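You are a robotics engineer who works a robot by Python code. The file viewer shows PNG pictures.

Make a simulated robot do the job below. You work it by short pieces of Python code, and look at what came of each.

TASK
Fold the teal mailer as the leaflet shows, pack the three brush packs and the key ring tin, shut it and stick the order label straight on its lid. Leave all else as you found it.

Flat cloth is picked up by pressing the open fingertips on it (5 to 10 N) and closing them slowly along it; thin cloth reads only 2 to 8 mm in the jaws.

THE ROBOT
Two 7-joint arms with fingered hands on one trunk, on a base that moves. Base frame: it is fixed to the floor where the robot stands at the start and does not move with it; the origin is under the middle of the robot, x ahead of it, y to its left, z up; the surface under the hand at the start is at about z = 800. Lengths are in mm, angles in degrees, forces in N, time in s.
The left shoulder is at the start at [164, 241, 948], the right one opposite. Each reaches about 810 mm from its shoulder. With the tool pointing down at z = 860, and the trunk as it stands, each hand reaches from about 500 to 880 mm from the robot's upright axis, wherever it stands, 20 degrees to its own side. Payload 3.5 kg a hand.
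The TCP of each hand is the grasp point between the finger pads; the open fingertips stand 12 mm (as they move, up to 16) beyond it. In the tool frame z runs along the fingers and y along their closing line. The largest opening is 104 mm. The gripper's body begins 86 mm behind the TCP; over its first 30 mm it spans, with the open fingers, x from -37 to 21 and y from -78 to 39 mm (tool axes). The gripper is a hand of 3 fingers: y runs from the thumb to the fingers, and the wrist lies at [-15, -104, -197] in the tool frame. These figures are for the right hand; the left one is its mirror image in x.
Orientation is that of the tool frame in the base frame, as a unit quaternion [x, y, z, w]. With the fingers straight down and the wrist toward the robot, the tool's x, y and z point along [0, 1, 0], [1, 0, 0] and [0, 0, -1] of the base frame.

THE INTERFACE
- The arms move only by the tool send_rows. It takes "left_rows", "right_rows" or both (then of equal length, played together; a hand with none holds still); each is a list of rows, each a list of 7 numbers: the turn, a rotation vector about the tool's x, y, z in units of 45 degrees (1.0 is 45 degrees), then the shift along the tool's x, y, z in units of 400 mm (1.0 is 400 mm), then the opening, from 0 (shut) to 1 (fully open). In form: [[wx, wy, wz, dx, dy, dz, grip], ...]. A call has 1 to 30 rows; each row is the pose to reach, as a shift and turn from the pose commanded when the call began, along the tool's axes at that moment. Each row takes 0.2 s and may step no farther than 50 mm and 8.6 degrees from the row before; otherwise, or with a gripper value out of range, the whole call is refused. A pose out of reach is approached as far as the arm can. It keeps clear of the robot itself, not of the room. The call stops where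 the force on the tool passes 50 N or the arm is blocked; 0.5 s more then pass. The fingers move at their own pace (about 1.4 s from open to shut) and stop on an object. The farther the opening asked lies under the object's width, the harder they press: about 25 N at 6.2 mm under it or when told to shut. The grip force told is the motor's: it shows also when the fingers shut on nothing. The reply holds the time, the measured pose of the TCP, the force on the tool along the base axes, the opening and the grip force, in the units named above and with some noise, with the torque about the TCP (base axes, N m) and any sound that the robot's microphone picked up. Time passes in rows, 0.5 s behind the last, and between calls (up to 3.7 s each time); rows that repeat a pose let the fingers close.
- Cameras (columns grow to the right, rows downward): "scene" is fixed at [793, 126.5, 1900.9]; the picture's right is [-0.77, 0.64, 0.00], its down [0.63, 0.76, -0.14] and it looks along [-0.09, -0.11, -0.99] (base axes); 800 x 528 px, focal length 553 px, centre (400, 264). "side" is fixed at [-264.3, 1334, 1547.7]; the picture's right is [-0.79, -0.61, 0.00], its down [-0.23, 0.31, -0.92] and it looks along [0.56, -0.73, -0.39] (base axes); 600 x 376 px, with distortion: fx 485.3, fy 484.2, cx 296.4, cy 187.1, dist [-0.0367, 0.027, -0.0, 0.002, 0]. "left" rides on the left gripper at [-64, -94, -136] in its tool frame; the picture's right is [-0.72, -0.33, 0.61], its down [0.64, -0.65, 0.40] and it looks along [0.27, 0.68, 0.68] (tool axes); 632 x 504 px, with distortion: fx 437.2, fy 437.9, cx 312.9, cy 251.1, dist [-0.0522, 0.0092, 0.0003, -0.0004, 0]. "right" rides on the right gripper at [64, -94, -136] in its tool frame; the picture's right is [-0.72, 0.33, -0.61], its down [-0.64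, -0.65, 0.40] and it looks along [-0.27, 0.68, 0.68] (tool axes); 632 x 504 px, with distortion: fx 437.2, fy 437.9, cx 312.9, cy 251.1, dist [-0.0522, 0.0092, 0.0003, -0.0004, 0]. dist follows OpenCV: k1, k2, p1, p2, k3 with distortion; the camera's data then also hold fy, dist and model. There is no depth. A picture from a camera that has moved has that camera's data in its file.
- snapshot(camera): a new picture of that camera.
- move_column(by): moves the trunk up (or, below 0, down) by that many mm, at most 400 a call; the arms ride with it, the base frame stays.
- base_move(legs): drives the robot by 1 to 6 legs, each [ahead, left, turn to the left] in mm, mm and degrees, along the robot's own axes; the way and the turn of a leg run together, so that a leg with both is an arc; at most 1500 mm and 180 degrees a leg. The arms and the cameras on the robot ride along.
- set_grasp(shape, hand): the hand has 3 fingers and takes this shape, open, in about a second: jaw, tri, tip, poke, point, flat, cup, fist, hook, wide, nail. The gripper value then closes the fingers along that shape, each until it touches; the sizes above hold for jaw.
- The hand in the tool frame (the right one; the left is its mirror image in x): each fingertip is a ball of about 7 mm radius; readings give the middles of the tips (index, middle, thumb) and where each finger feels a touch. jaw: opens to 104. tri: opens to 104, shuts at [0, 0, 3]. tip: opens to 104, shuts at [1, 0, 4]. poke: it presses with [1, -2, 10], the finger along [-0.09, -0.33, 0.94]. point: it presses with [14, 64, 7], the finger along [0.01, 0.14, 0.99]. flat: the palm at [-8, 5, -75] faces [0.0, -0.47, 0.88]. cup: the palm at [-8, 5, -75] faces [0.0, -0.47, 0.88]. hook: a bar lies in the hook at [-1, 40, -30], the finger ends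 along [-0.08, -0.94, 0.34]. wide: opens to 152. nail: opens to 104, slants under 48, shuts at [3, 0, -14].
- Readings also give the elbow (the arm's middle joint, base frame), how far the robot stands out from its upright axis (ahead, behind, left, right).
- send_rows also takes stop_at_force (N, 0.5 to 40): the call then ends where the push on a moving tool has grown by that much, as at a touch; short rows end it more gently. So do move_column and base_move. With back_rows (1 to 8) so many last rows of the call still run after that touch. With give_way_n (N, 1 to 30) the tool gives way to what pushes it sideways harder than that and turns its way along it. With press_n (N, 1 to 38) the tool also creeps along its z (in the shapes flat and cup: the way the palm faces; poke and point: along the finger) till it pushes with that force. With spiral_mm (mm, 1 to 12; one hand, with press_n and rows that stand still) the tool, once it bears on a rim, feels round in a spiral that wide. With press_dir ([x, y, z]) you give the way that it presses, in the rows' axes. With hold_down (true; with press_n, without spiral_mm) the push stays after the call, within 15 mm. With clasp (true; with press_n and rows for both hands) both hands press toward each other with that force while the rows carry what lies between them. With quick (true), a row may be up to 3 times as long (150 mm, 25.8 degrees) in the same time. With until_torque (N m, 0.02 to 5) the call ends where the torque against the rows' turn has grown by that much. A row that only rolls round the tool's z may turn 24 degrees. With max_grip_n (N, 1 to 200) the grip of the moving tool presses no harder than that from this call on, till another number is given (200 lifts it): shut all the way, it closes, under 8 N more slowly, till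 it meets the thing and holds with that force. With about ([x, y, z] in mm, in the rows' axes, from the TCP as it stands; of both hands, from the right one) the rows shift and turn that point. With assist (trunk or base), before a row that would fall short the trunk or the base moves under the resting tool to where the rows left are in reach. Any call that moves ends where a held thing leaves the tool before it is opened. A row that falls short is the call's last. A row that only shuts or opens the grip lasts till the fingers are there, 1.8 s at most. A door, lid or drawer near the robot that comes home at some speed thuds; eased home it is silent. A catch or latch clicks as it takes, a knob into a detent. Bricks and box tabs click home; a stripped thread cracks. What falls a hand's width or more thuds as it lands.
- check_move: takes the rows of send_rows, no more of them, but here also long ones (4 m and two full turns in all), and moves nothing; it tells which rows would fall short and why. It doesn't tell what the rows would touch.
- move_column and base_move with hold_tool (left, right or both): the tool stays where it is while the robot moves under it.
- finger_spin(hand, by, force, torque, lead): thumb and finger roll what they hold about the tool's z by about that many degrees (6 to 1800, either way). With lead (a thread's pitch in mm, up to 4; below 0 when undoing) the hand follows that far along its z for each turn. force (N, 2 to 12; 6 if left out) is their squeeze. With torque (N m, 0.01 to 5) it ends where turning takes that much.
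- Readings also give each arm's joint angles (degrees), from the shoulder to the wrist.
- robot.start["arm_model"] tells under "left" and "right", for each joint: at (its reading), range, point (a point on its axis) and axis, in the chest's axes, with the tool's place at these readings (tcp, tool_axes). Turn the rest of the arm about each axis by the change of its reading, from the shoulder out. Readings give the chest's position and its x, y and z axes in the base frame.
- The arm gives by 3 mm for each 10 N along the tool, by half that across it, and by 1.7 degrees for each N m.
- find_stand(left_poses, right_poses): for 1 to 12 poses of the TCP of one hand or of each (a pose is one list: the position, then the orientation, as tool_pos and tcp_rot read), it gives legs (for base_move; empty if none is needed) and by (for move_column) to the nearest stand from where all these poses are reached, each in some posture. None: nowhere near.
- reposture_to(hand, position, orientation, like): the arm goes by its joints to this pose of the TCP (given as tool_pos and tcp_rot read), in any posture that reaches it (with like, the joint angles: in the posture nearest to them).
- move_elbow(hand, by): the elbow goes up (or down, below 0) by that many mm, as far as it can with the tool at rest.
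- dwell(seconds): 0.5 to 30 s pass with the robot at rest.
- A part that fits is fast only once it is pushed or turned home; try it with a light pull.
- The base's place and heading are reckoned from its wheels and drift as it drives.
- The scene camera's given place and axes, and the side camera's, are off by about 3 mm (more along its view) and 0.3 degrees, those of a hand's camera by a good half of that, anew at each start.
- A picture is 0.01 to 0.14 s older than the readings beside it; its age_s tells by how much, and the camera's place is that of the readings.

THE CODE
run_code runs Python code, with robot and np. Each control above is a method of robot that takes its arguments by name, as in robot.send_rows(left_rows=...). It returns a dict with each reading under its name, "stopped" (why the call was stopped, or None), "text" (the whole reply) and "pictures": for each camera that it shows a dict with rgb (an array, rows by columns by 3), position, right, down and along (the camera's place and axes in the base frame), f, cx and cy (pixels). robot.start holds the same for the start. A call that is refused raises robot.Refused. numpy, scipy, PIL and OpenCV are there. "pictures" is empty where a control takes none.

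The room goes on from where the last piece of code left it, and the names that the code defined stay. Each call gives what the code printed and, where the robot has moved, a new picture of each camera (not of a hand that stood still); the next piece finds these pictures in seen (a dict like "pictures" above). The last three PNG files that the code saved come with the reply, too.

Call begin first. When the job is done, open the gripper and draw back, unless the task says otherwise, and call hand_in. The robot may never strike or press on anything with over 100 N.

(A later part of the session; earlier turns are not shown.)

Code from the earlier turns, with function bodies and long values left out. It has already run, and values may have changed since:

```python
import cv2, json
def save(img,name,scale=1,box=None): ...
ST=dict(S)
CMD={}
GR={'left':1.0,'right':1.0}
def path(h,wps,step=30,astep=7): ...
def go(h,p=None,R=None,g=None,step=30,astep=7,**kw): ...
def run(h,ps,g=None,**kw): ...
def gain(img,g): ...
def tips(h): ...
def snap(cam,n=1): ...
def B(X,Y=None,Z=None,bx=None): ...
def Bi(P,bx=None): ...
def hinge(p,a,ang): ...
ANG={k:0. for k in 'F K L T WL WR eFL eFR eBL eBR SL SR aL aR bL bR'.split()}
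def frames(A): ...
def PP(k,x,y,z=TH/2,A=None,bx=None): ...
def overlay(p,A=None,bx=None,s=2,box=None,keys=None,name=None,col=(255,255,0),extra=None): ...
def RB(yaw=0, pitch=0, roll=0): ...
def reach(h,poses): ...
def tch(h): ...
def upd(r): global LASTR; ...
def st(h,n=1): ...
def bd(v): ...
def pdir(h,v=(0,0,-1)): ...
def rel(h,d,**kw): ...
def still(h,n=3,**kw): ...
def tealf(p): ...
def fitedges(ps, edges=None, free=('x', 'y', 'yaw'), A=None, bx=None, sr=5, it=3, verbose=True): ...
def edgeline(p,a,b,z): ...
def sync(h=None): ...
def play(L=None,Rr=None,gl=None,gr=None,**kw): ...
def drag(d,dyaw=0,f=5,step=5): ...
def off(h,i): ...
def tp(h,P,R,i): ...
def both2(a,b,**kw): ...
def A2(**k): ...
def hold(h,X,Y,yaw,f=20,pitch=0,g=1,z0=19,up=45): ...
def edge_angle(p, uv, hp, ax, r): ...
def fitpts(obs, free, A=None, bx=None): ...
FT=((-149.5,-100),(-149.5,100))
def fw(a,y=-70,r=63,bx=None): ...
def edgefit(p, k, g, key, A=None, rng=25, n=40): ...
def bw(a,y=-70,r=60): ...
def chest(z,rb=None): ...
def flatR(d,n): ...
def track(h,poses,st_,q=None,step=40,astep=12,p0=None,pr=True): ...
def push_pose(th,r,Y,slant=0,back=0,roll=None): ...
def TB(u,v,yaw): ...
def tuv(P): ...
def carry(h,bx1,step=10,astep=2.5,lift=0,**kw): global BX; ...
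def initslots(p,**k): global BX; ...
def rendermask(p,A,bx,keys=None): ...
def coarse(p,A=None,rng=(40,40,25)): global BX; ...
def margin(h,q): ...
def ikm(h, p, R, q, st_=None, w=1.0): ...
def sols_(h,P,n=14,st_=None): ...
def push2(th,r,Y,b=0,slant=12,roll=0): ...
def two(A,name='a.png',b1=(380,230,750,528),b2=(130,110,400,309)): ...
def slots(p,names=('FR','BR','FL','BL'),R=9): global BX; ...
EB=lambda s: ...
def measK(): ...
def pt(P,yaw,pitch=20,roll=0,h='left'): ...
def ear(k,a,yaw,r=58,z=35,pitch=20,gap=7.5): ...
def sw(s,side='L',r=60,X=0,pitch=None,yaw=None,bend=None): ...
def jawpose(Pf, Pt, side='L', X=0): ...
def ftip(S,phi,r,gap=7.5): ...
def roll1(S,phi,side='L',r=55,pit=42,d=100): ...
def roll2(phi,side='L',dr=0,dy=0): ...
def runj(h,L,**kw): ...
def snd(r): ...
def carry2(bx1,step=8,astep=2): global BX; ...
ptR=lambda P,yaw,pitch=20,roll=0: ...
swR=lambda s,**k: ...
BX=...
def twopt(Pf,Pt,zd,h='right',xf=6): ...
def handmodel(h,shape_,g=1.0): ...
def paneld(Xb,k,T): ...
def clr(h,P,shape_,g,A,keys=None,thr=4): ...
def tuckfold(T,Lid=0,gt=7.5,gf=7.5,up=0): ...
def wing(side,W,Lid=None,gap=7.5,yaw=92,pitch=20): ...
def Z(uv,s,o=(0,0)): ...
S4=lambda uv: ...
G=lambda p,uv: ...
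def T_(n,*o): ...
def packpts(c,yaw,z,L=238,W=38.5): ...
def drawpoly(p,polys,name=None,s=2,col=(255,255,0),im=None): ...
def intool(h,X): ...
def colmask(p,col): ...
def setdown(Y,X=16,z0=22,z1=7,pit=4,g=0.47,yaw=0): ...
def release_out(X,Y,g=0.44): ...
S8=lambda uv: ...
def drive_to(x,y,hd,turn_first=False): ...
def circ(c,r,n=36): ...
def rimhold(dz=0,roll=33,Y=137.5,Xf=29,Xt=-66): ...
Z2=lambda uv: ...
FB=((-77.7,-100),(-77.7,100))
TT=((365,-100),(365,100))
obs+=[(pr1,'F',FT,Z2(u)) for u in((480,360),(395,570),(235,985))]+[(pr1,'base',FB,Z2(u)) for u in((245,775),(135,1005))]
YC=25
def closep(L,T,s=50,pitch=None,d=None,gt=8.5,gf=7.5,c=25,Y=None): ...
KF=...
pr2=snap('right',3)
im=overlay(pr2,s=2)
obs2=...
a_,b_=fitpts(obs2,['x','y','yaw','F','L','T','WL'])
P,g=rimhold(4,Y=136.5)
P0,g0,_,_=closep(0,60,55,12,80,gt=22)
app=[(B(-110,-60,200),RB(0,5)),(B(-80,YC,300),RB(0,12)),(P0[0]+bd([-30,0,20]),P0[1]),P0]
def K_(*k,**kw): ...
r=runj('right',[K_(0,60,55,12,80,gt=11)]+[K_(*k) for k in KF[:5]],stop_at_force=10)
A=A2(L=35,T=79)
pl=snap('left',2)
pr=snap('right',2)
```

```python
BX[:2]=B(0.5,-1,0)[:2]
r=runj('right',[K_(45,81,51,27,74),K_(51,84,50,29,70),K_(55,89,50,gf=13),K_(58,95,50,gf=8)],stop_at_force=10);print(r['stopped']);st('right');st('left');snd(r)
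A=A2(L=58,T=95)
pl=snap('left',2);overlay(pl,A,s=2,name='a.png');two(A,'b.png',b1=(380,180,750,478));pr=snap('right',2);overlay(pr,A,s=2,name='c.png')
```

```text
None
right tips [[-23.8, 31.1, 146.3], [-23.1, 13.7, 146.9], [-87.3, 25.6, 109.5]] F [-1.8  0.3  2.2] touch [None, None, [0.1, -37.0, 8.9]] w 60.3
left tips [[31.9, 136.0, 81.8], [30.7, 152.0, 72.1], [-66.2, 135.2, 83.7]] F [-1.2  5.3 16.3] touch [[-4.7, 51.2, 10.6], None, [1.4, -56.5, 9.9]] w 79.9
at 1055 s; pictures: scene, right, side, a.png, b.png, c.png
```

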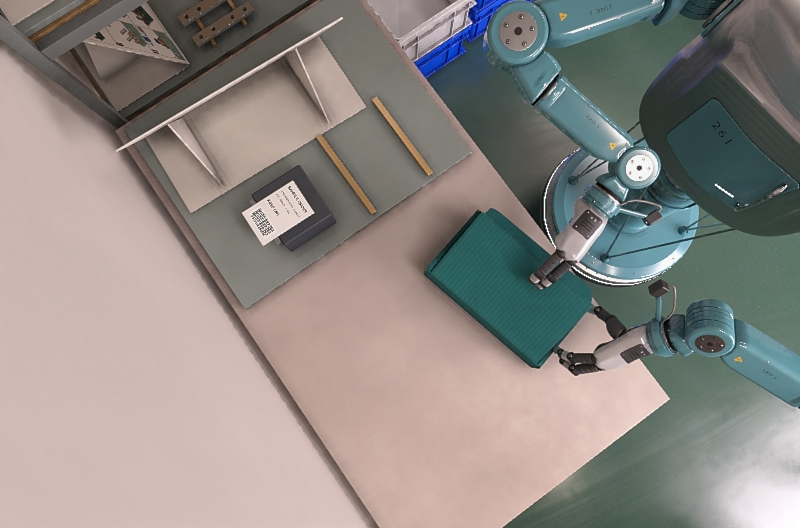

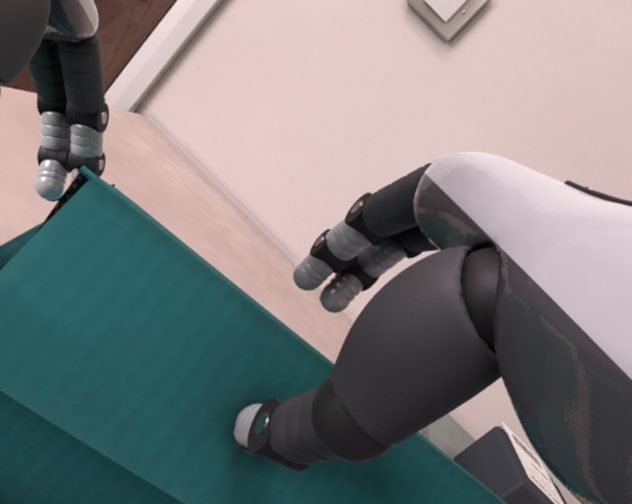

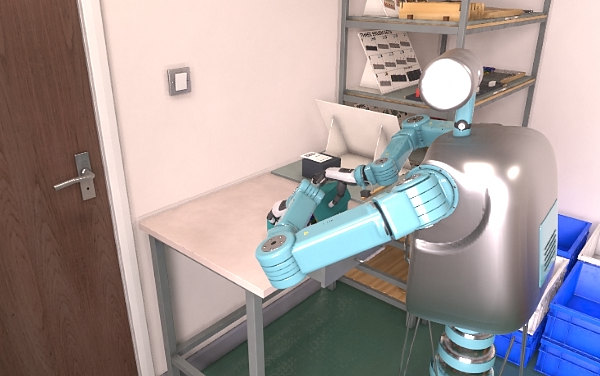

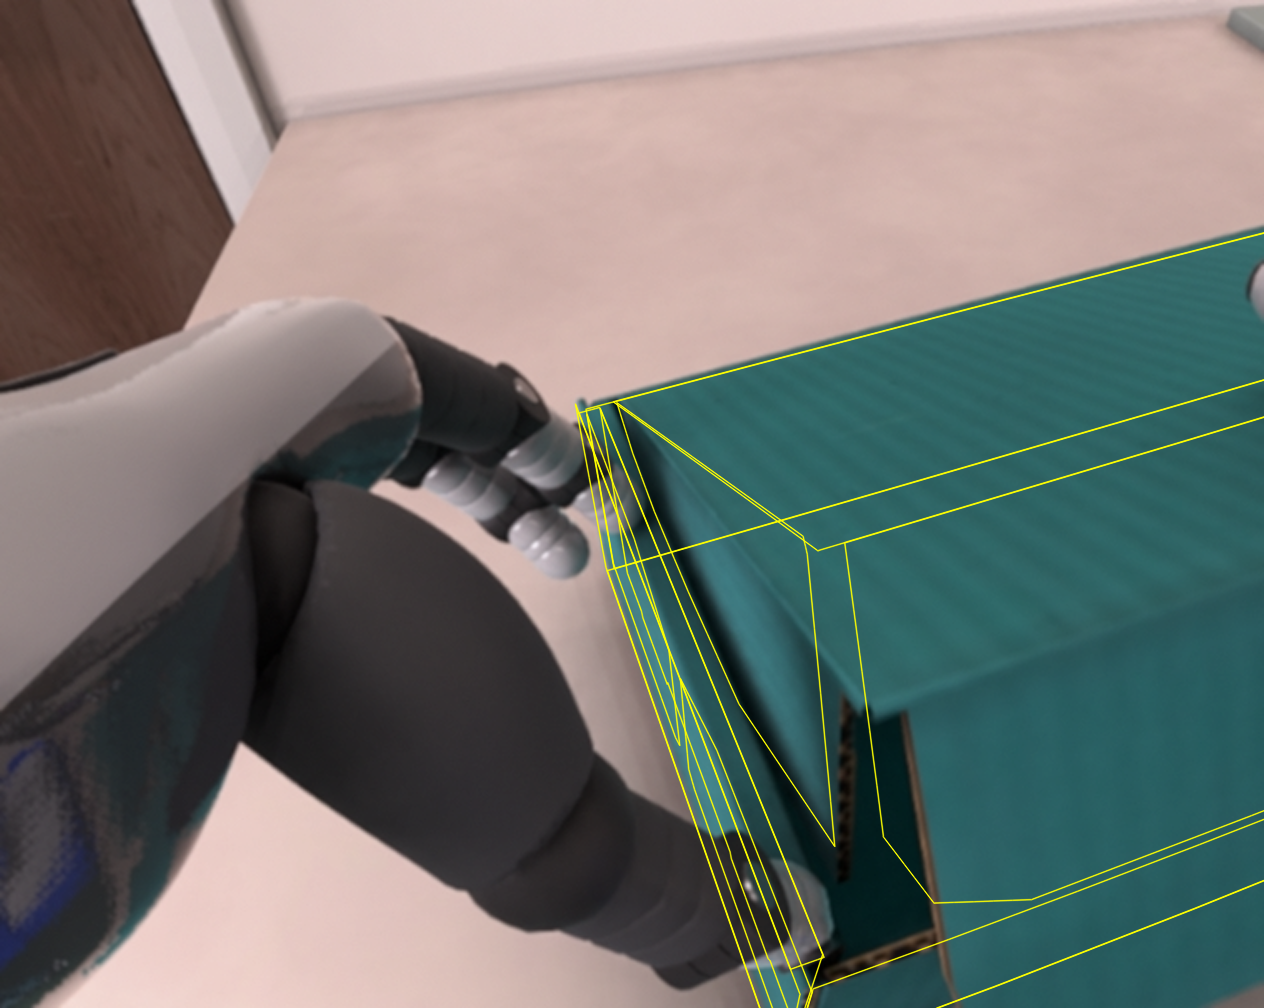

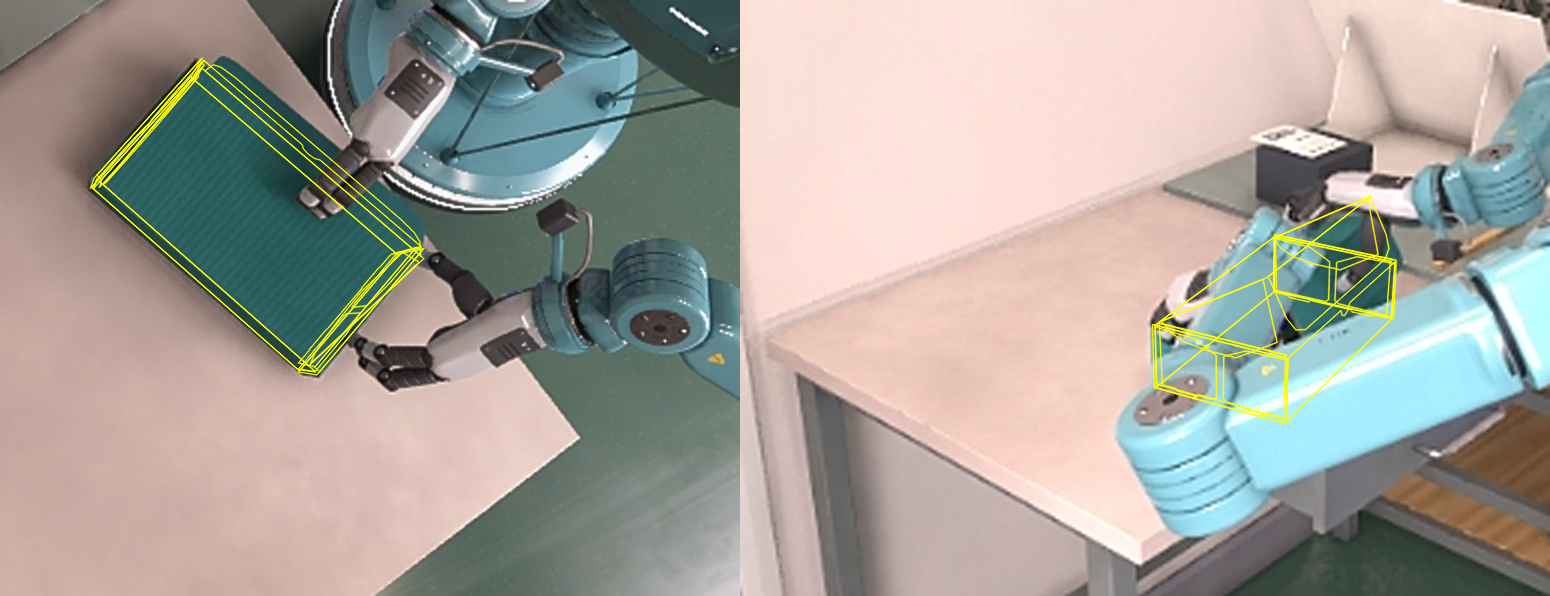

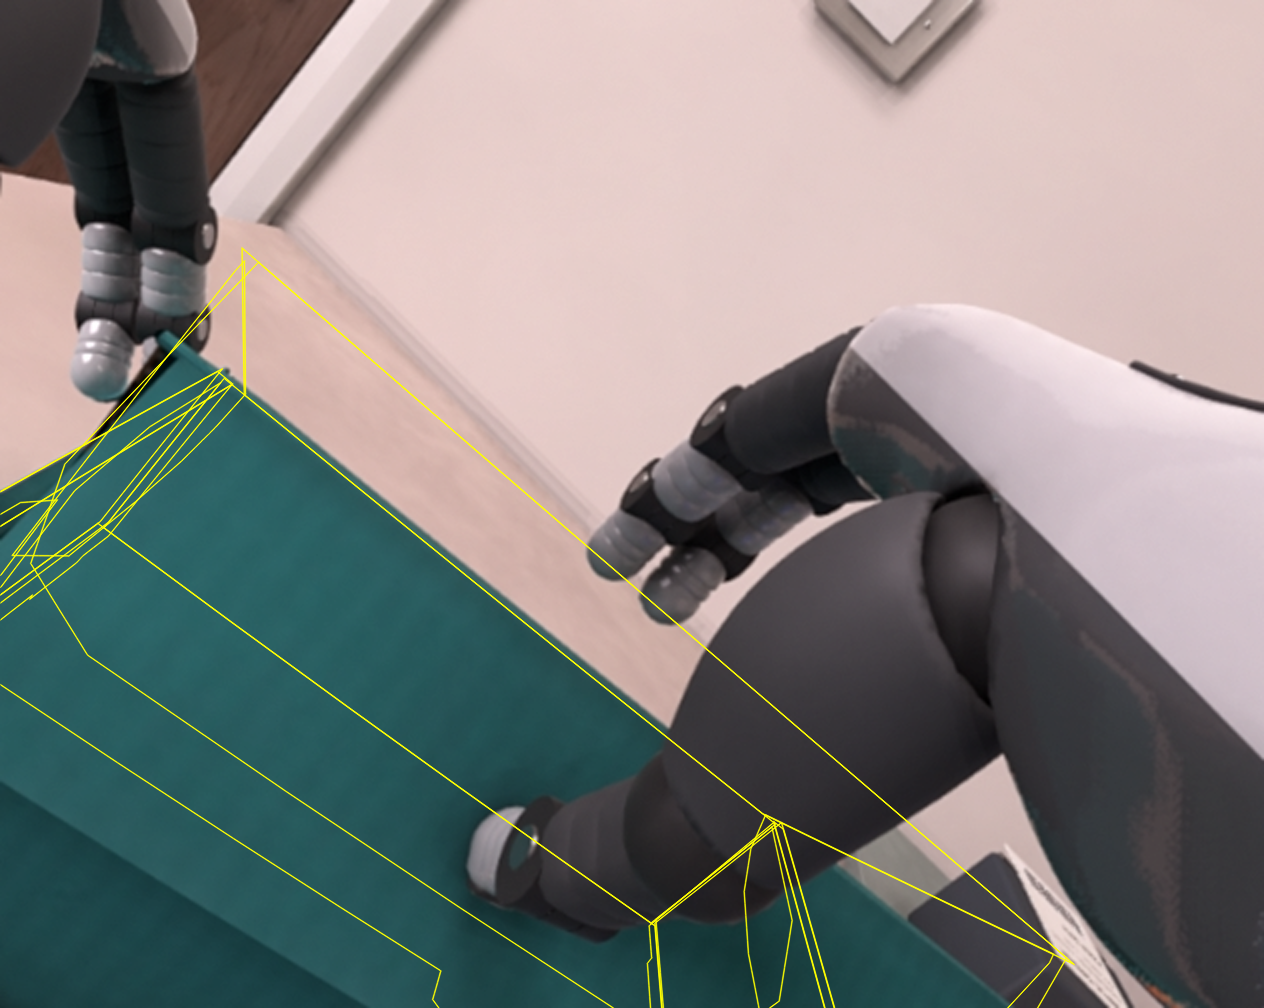

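```python
CR=((297,-100),(297,100))
obs3=[(pl,'L',(297,126),Z2((865,712))),(pl,'L',CR,Z2((1255,578))),(pl,'T',((297,121),(343,121)),Z2((945,960))),(pl,'WL',(269,190.5),Z2((843,882))),
(pr,'L',CR,Z2((170,345))),(pr,'L',CR,Z2((660,732))),(pr,'T',TT,Z2((0,780))),(pr,'T',TT,Z2((360,1003))),(pl,'F',FT,Z2((880,958)))]
a3,b3=fitpts(obs3,['L','T','x'],A=A2(L=65,T=83))
T=frames(a3)['T'];print('thumb in tuck frame',(np.linalg.inv(T)@np.r_[Bi(tips('right')[2]),1]).round(1),'tip',Bi(PP('T',365,0,A=a3)).round(1))
r=upd(robot.dwell(seconds=1.5));print(r['text'][:1500])
overlay(pl,a3,b3,s=1.5,name='a.png');overlay(pr,a3,b3,s=1.5,name='b.png')
```

```text
{'L': np.float64(65.6), 'T': np.float64(78.7)} [567.5 170.2   8.7] res [-10.8  -4.9  -4.4  -6.1  -6.9   5.2  -0.1   3.2   3.6   3.2   7.2]
thumb in tuck frame [334.6  25.6  -7.5   1. ] tip [-98.    0.   79.7]
t: 1056.1
left_tool_pos: [533.3, 309.6, 883.2]
left_tcp_rot: [0.598, 0.746, -0.194, 0.217]
left_wrist_force: [-1.8, 4.5, 16.8]
left_mean force: [-1.61, 5.21, 16.04]
left_still pressing with: 16
left_ft_torque: [-0.07, 0.11, -0.06]
left_gripper_width: 80.0
left_grasp_force: 1.0
left_shape: jaw
left_fingertips: [[-7.8, 47.4, 3.4], [10.9, 47.5, 3.5], [-1.7, -49.5, 3.7]]
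left_touch: [[-6.2, 52.5, 11.0], -, [1.1, -54.8, 10.3]]
left_joint angles: [67.1, 41.5, -70.7, 117.6, 31.9, -64.9, 100.0]
left_elbow: [295.2, 656.6, 1015.1]
right_tool_pos: [511.3, 185.4, 933.5]
right_tcp_rot: [0.629, 0.73, 0.203, 0.176]
right_wrist_force: [-3.3, -2.3, 2.6]
right_mean force: [-3.15, -1.55, 1.77]
right_ft_torque: [-0.06, 0.11, 0.06]
right_gripper_width: 53.0
right_grasp_force: 0.1
right_shape: jaw
right_fingertips: [[6.5, 33.5, 4.2], [-10.9, 34.4, 4.0], [-0.1, -33.6, 3.1]]
right_touch: [-, -, [0.2, -31.6, 9.6]]
right_joint angles: [92.4, 31.1, -103.2, 130.2, 5.3, -89.1, 98.8]
right_elbow: [350.9, -133.6, 1100.1]
trunk travel left (down, up): [-241.0, 514.0]
robot x, y, heading: [-4.2, 241.9, -0.0]
stands out: [602.0, 240.0, 489.0, 436.0]
chest position: [62.3, 240.7, 1146.0]
chest axes: [[0.9837, -0.0012, -0.1798], [0.0012, 1.0, -0.0002], [0.1798, 0.0, 0.9837]]
at 1056 s; pictures: scene, right, side, a.png, b.png
```

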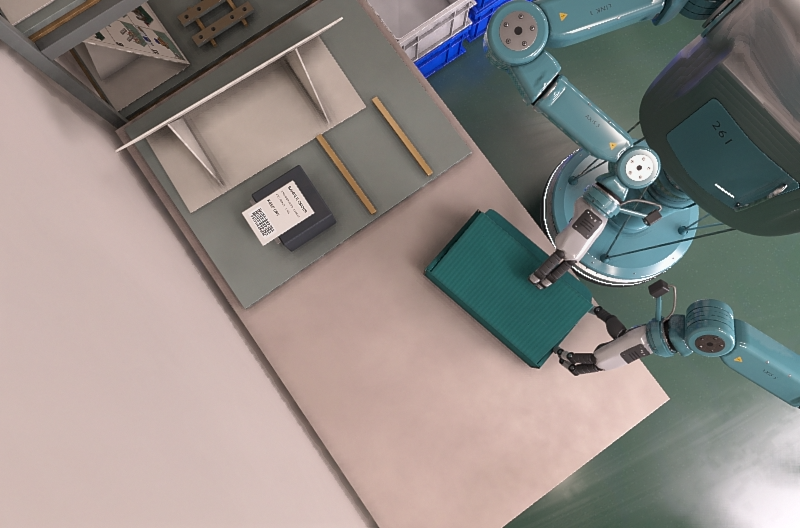

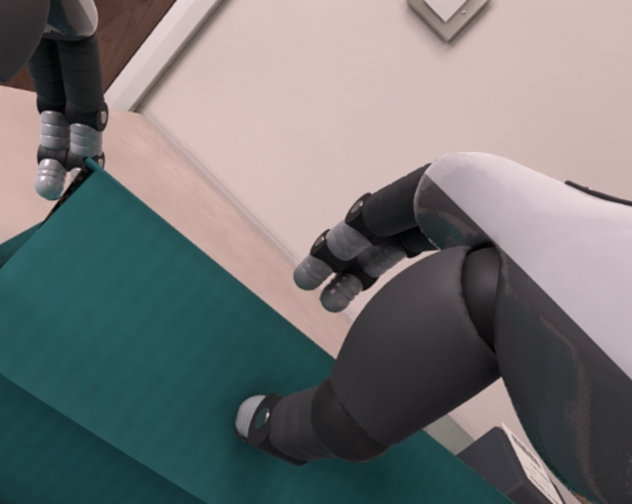

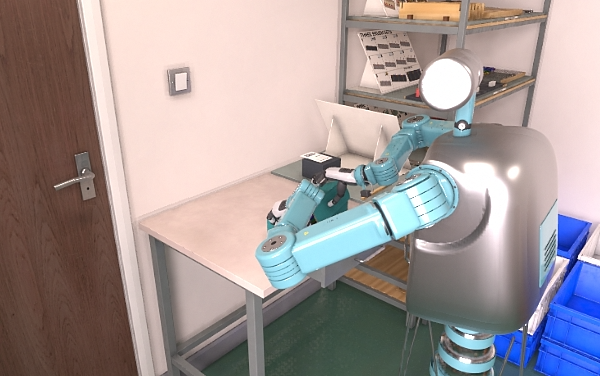

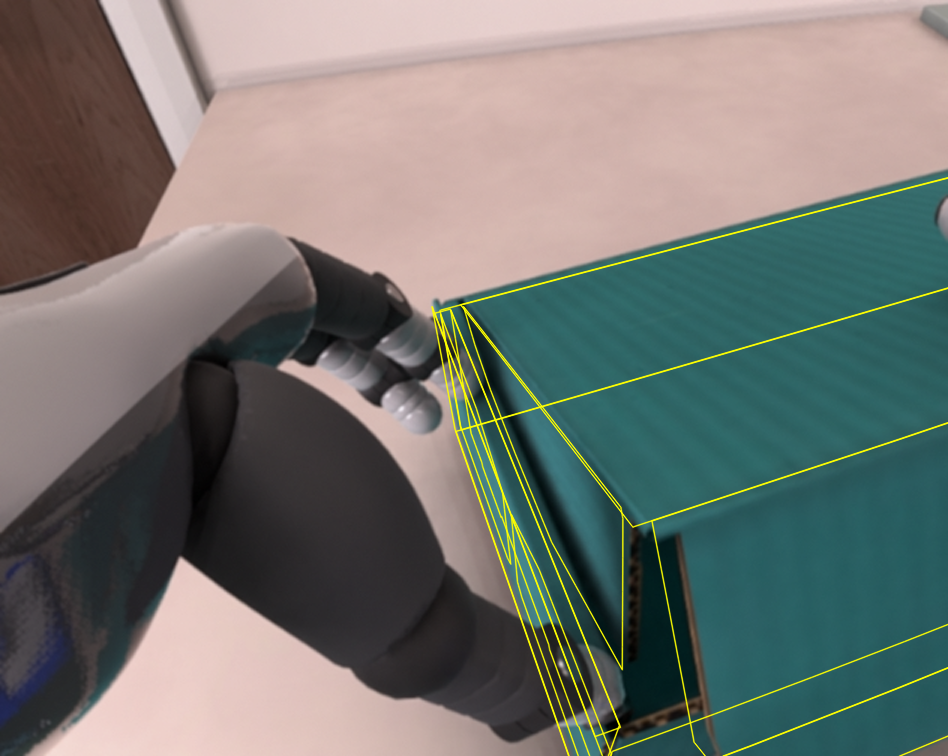

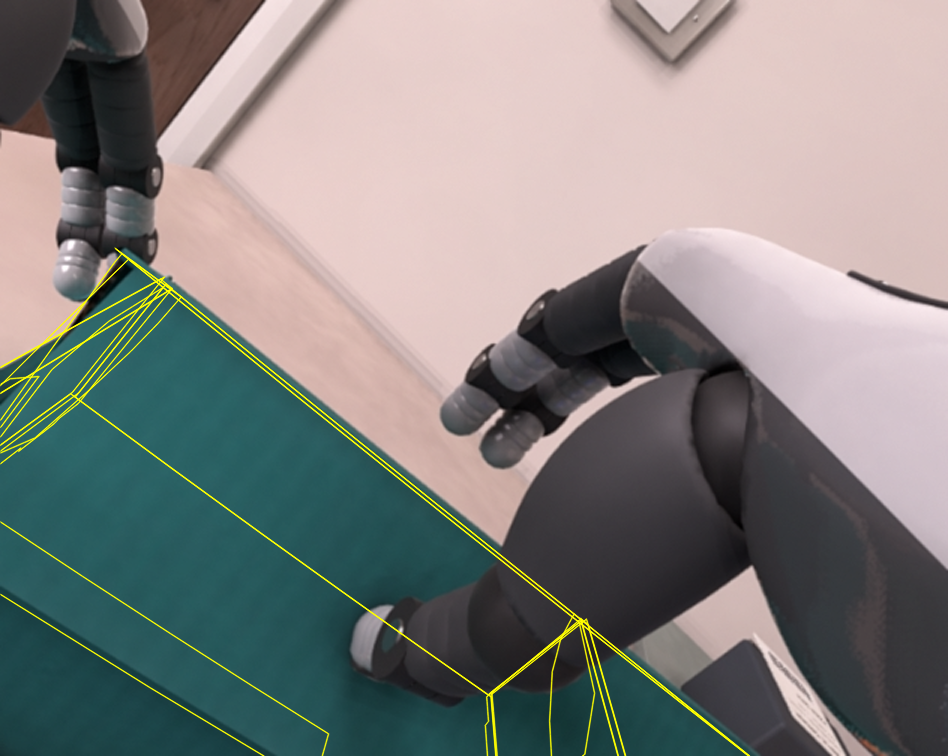

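```python
pl=snap('left',2);pr=snap('right',2);st('right');st('left')
A=A2(L=64,T=83)
overlay(pl,A,s=3,box=(232,150,632,504),keys=['L','T','F','aL','WL'],name='a.png');overlay(pr,A,s=3,box=(0,130,400,504),keys=['L','T','F','aL'],name='b.png')
sc=snap('scene',3);overlay(sc,A,s=6,box=(415,195,615,385),keys=['L','T','F','aL','aR','base'],name='c.png')
```

```text
right tips [[-24.4, 30.2, 146.7], [-23.8, 12.8, 147.4], [-82.4, 23.8, 113.0]] F [-3.6 -1.8  2.6] touch None w 53.0
left tips [[33.0, 137.7, 82.8], [31.9, 153.1, 72.3], [-64.0, 136.9, 82.1]] F [-1.1  4.7 16.8] touch None w 80.0
at 1056 s; pictures: a.png, b.png, c.png
```

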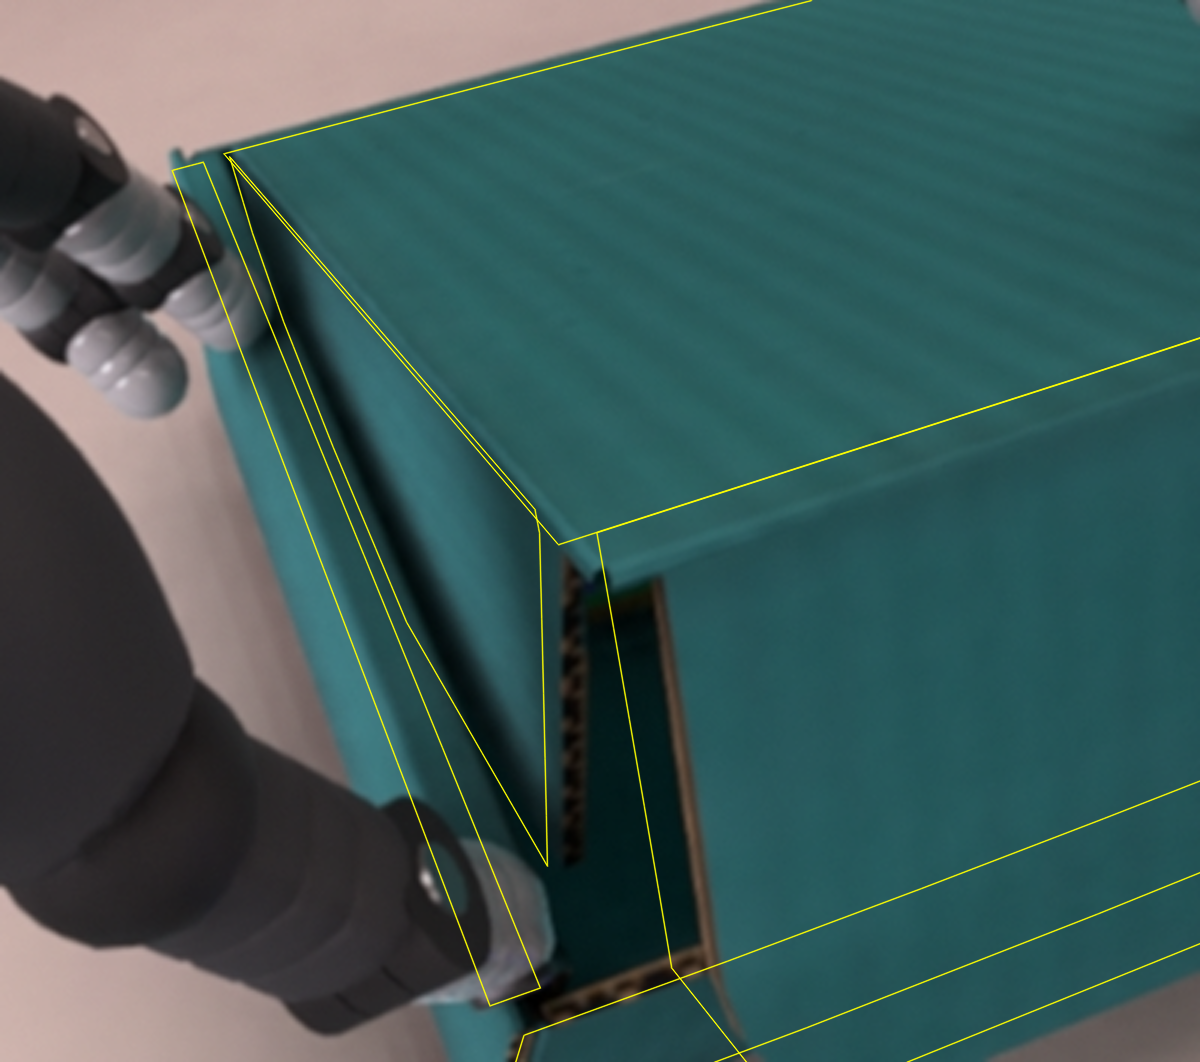

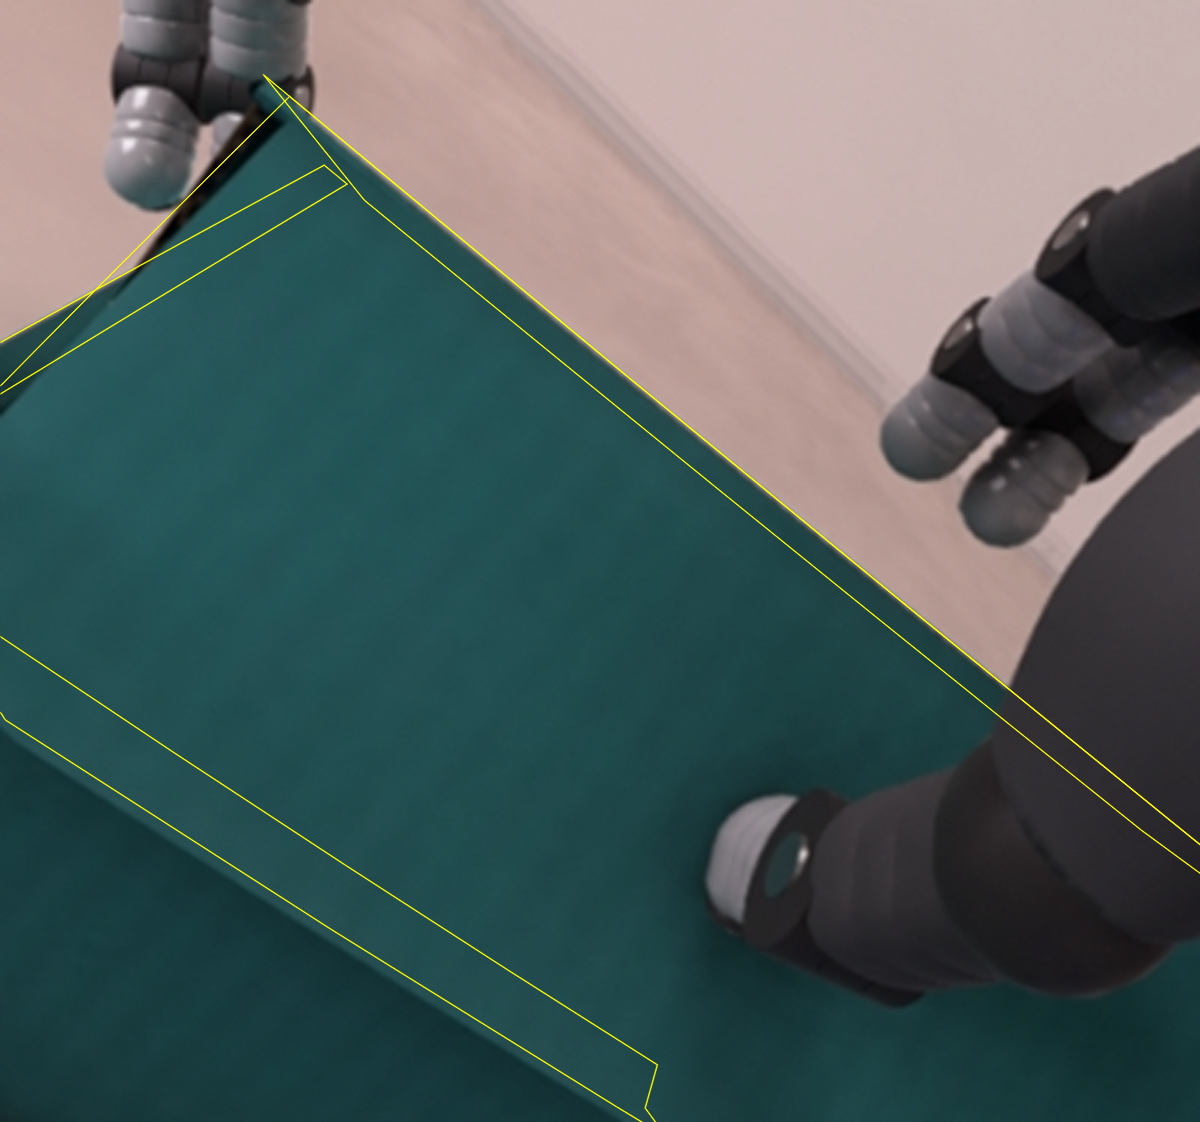

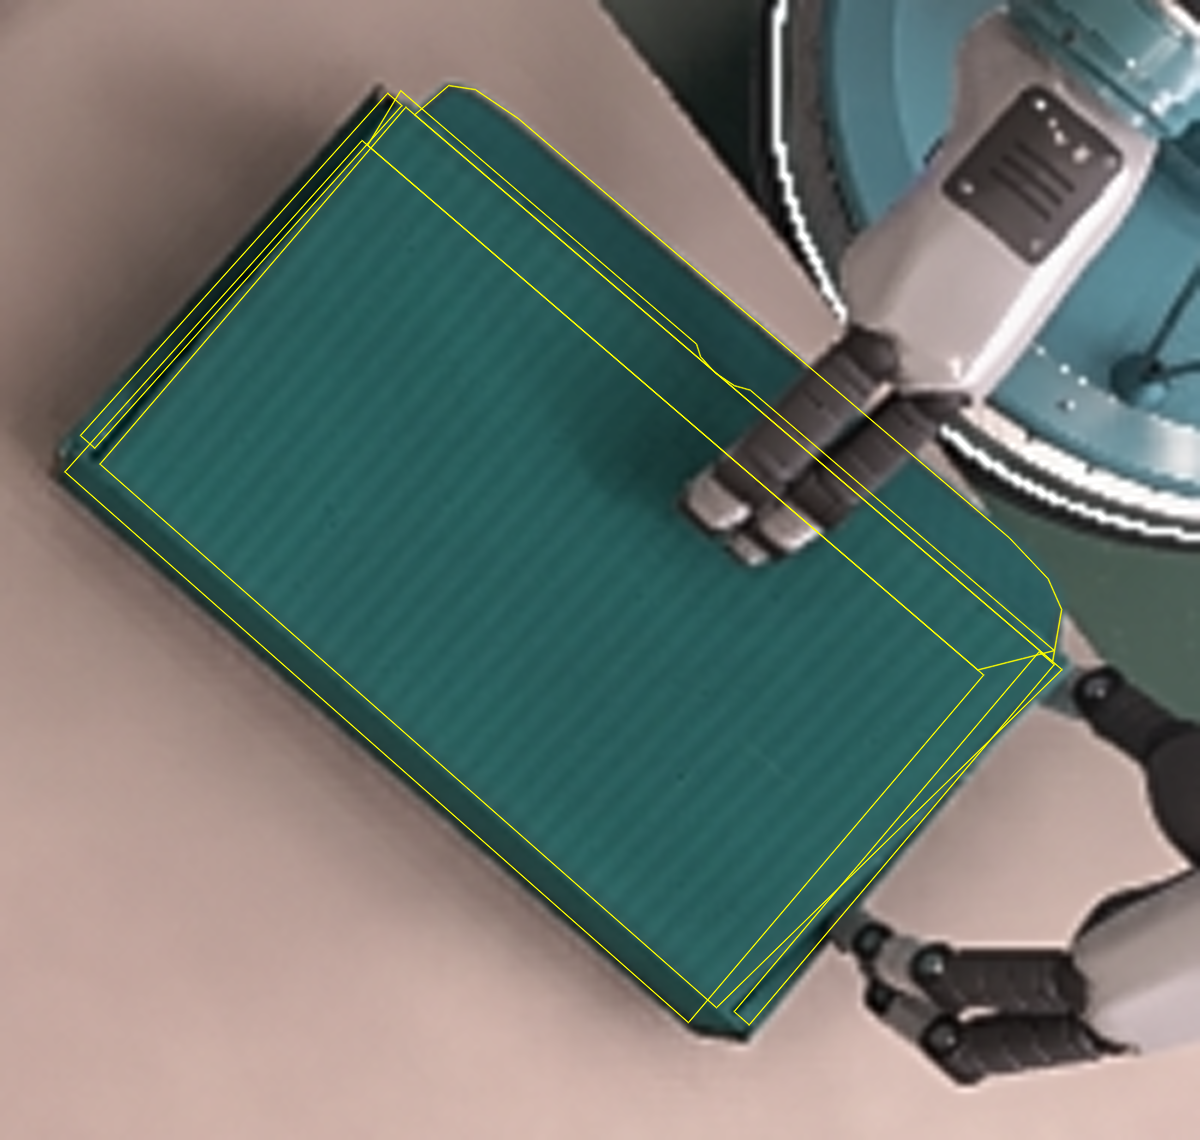

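```python
def cd(L,T,s,gt=7,gf=7.5,d=67.5,Y=None,pr_=False):
    t=np.radians(T);th=s*np.array([np.cos(t),-np.sin(t)])+(gt+1.25)*np.array([np.sin(t),np.cos(t)])
    dn=gf+1.25-th[1];c=np.sqrt(d*d-dn*dn)-th[0]
    P,g,A,pit=closep(L,T,s,gt=gt,gf=gf,c=c,Y=Y)
    if pr_: print((L,T,s),'c',round(c),'pitch',round(pit),'g',round(g,3),clr('right',P,'jaw',g,A,keys=['L','T','F'],thr=4))
    return P
G0=GR['right'];print(G0)
seq=[(62,82,34.5,7,16),(60,82,33.5,7,11),(58,82,32.5,7,7.5),(58,72,33,7,7.5),(58,62,36,10,7.5),(58,60,52,11,7.5)]
wp=[cd(*k,pr_=True) for k in seq]
_=track('right',wp,ST)
r=run('right',path('right',wp,step=5,astep=3.5),stop_at_force=8,quiet=True);print(r['stopped']);st('right');st('left');snd(r)
A=A2(L=58,T=62)
pl=snap('left',2);pr=snap('right',2)
overlay(pl,A,s=3,box=(232,150,632,504),keys=['L','T','F','aL','WL'],name='a.png');overlay(pr,A,s=2,keys=['L','T','F','aL'],name='b.png')
```

```text
0.5111621336633448
(62, 82, 34.5) c 32 pitch 20 g 0.514 {'thb3.0-T': 0.4}
(60, 82, 33.5) c 38 pitch 11 g 0.514 {'idx3.0-L': 2.9, 'mid3.0-L': 3.0, 'thb3.0-T': 0.4}
(58, 82, 32.5) c 42 pitch 4 g 0.514 {'idx3.0-L': -0.6, 'mid3.0-L': -0.6, 'thb3.0-T': 0.4}
(58, 72, 33) c 38 pitch 2 g 0.514 {'idx3.0-L': -0.6, 'mid3.0-L': -0.6, 'thb3.0-T': 0.4}
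(58, 62, 36) c 31 pitch -1 g 0.514 {'idx3.0-L': -0.6, 'mid3.0-L': -0.6, 'thb3.0-T': 3.4}
(58, 60, 52) c 11 pitch 13 g 0.514 {'idx3.0-L': -0.6, 'mid3.0-L': -0.5}
right err 0 max 0 [96, 31, -97, 126, 23, -85, 93] elb [354, -131, 1116]
right err 0 max 0 [98, 30, -94, 120, 38, -82, 87] elb [357, -126, 1128]
right err 0 max 0 [99, 29, -91, 115, 48, -81, 81] elb [360, -120, 1135]
right err 0 max 0 [100, 28, -90, 114, 51, -81, 80] elb [360, -118, 1139]
right err 0 max 0 [100, 28, -89, 113, 55, -82, 78] elb [361, -118, 1143]
right err 0 max 0 [98, 31, -93, 127, 36, -86, 90] elb [354, -132, 1131]
None
right tips [[-35.7, 31.8, 152.6], [-33.9, 15.1, 153.1], [-100.4, 25.7, 138.6]] F [0.7 0.3 0.6] touch [[5.5, 28.9, 8.6], [-12.5, 29.8, 10.1], None] w 52.7
left tips [[33.4, 137.8, 82.7], [32.2, 153.2, 72.2], [-65.3, 136.5, 83.1]] F [-2.   6.1 17. ] touch [[-6.3, 52.0, 10.6], None, [1.8, -56.3, 10.2]] w 80.1
at 1061 s; pictures: scene, right, side, a.png, b.png
```

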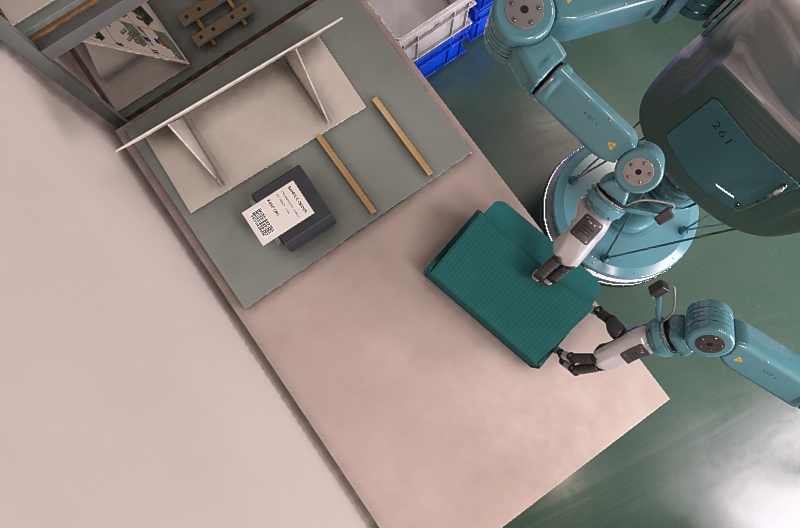

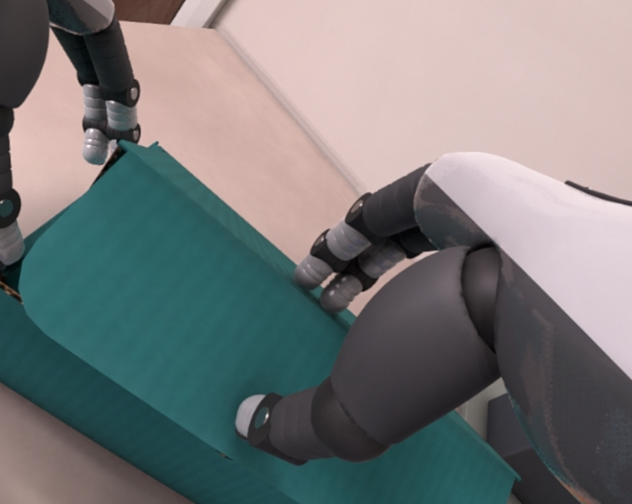

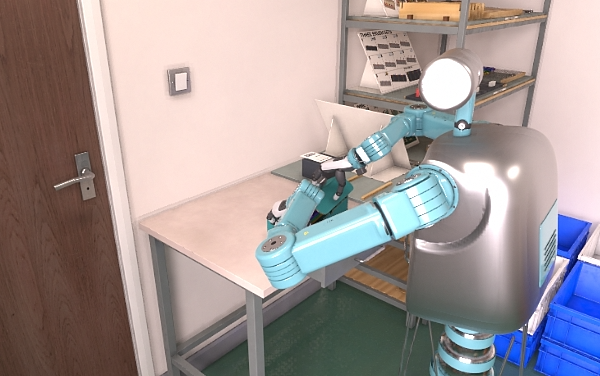

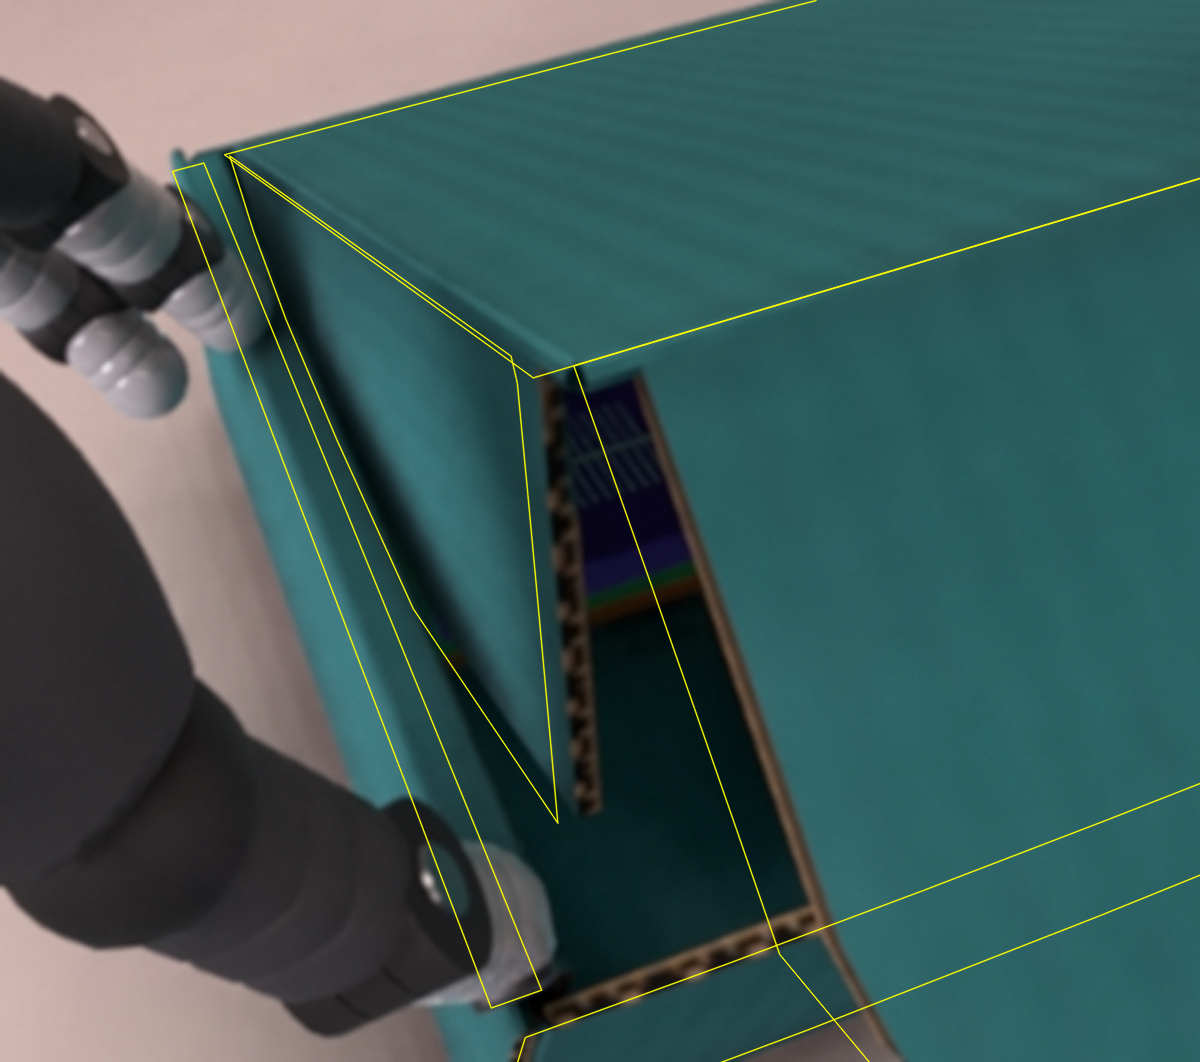

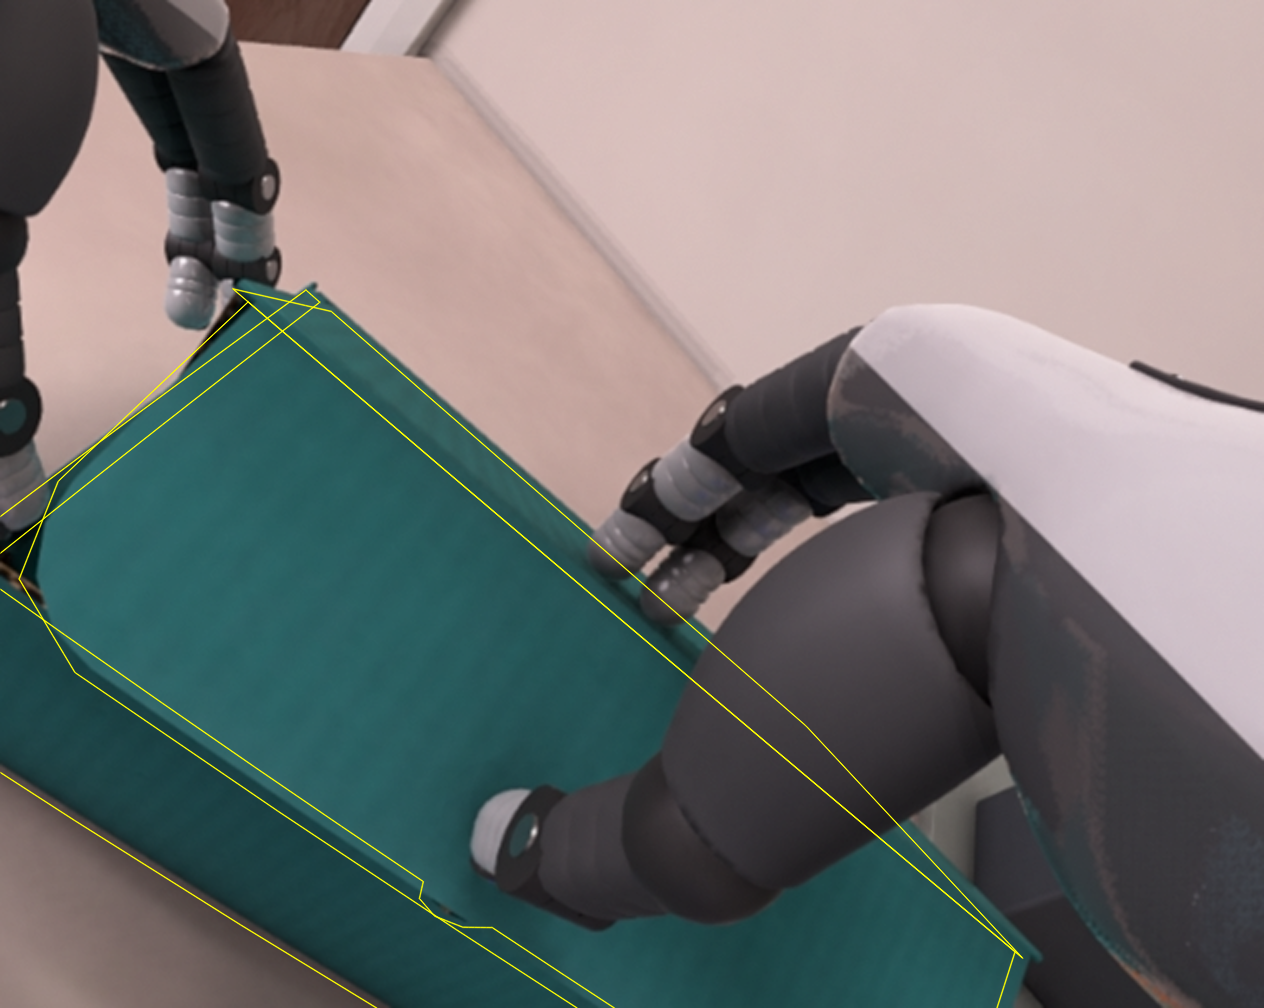

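```python
BX[:2]=B(1.2,-1.5,0)[:2]
seq=[(58,63,53.5,7,7.5),(58,72,53,7,7.5),(58,82,52,7,7.5),(58,90,51.3,7,7.5),(58.3,95,51,7,7.5)]
wp=[cd(*k) for k in seq]
r=run('right',path('right',wp,step=4,astep=3),stop_at_force=10,quiet=True);print(r['stopped']);still('right',5);st('right');st('left');snd(r)
def look(A):
    global pl,pr
    pl=snap('left',2);pr=snap('right',2)
    a=overlay(pl,A,s=3,box=(332,200,632,504),keys=['L','T','F','aL','WL']);b=cv2.resize(pl['rgb'][200:504,332:632],None,fx=3,fy=3,interpolation=cv2.INTER_CUBIC)
    save(np.hstack([a,b]),'a.png');overlay(pr,A,s=2,keys=['L','T','F','aL'],name='b.png')
look(A2(L=58,T=95))
```

```text
None
right tips [[-23.0, 28.9, 142.1], [-22.4, 12.5, 144.1], [-80.5, 23.0, 109.2]] F [-3.4 -0.4  1.4] touch [None, None, [0.3, -30.1, 8.4]] w 52.4
left tips [[32.0, 139.0, 82.5], [30.9, 154.4, 72.0], [-65.6, 137.7, 82.9]] F [-0.8  5.  15.8] touch [[-6.9, 51.7, 9.4], None, [1.1, -55.1, 10.7]] w 80.0
at 1064 s; pictures: scene, right, side, a.png, b.png
```

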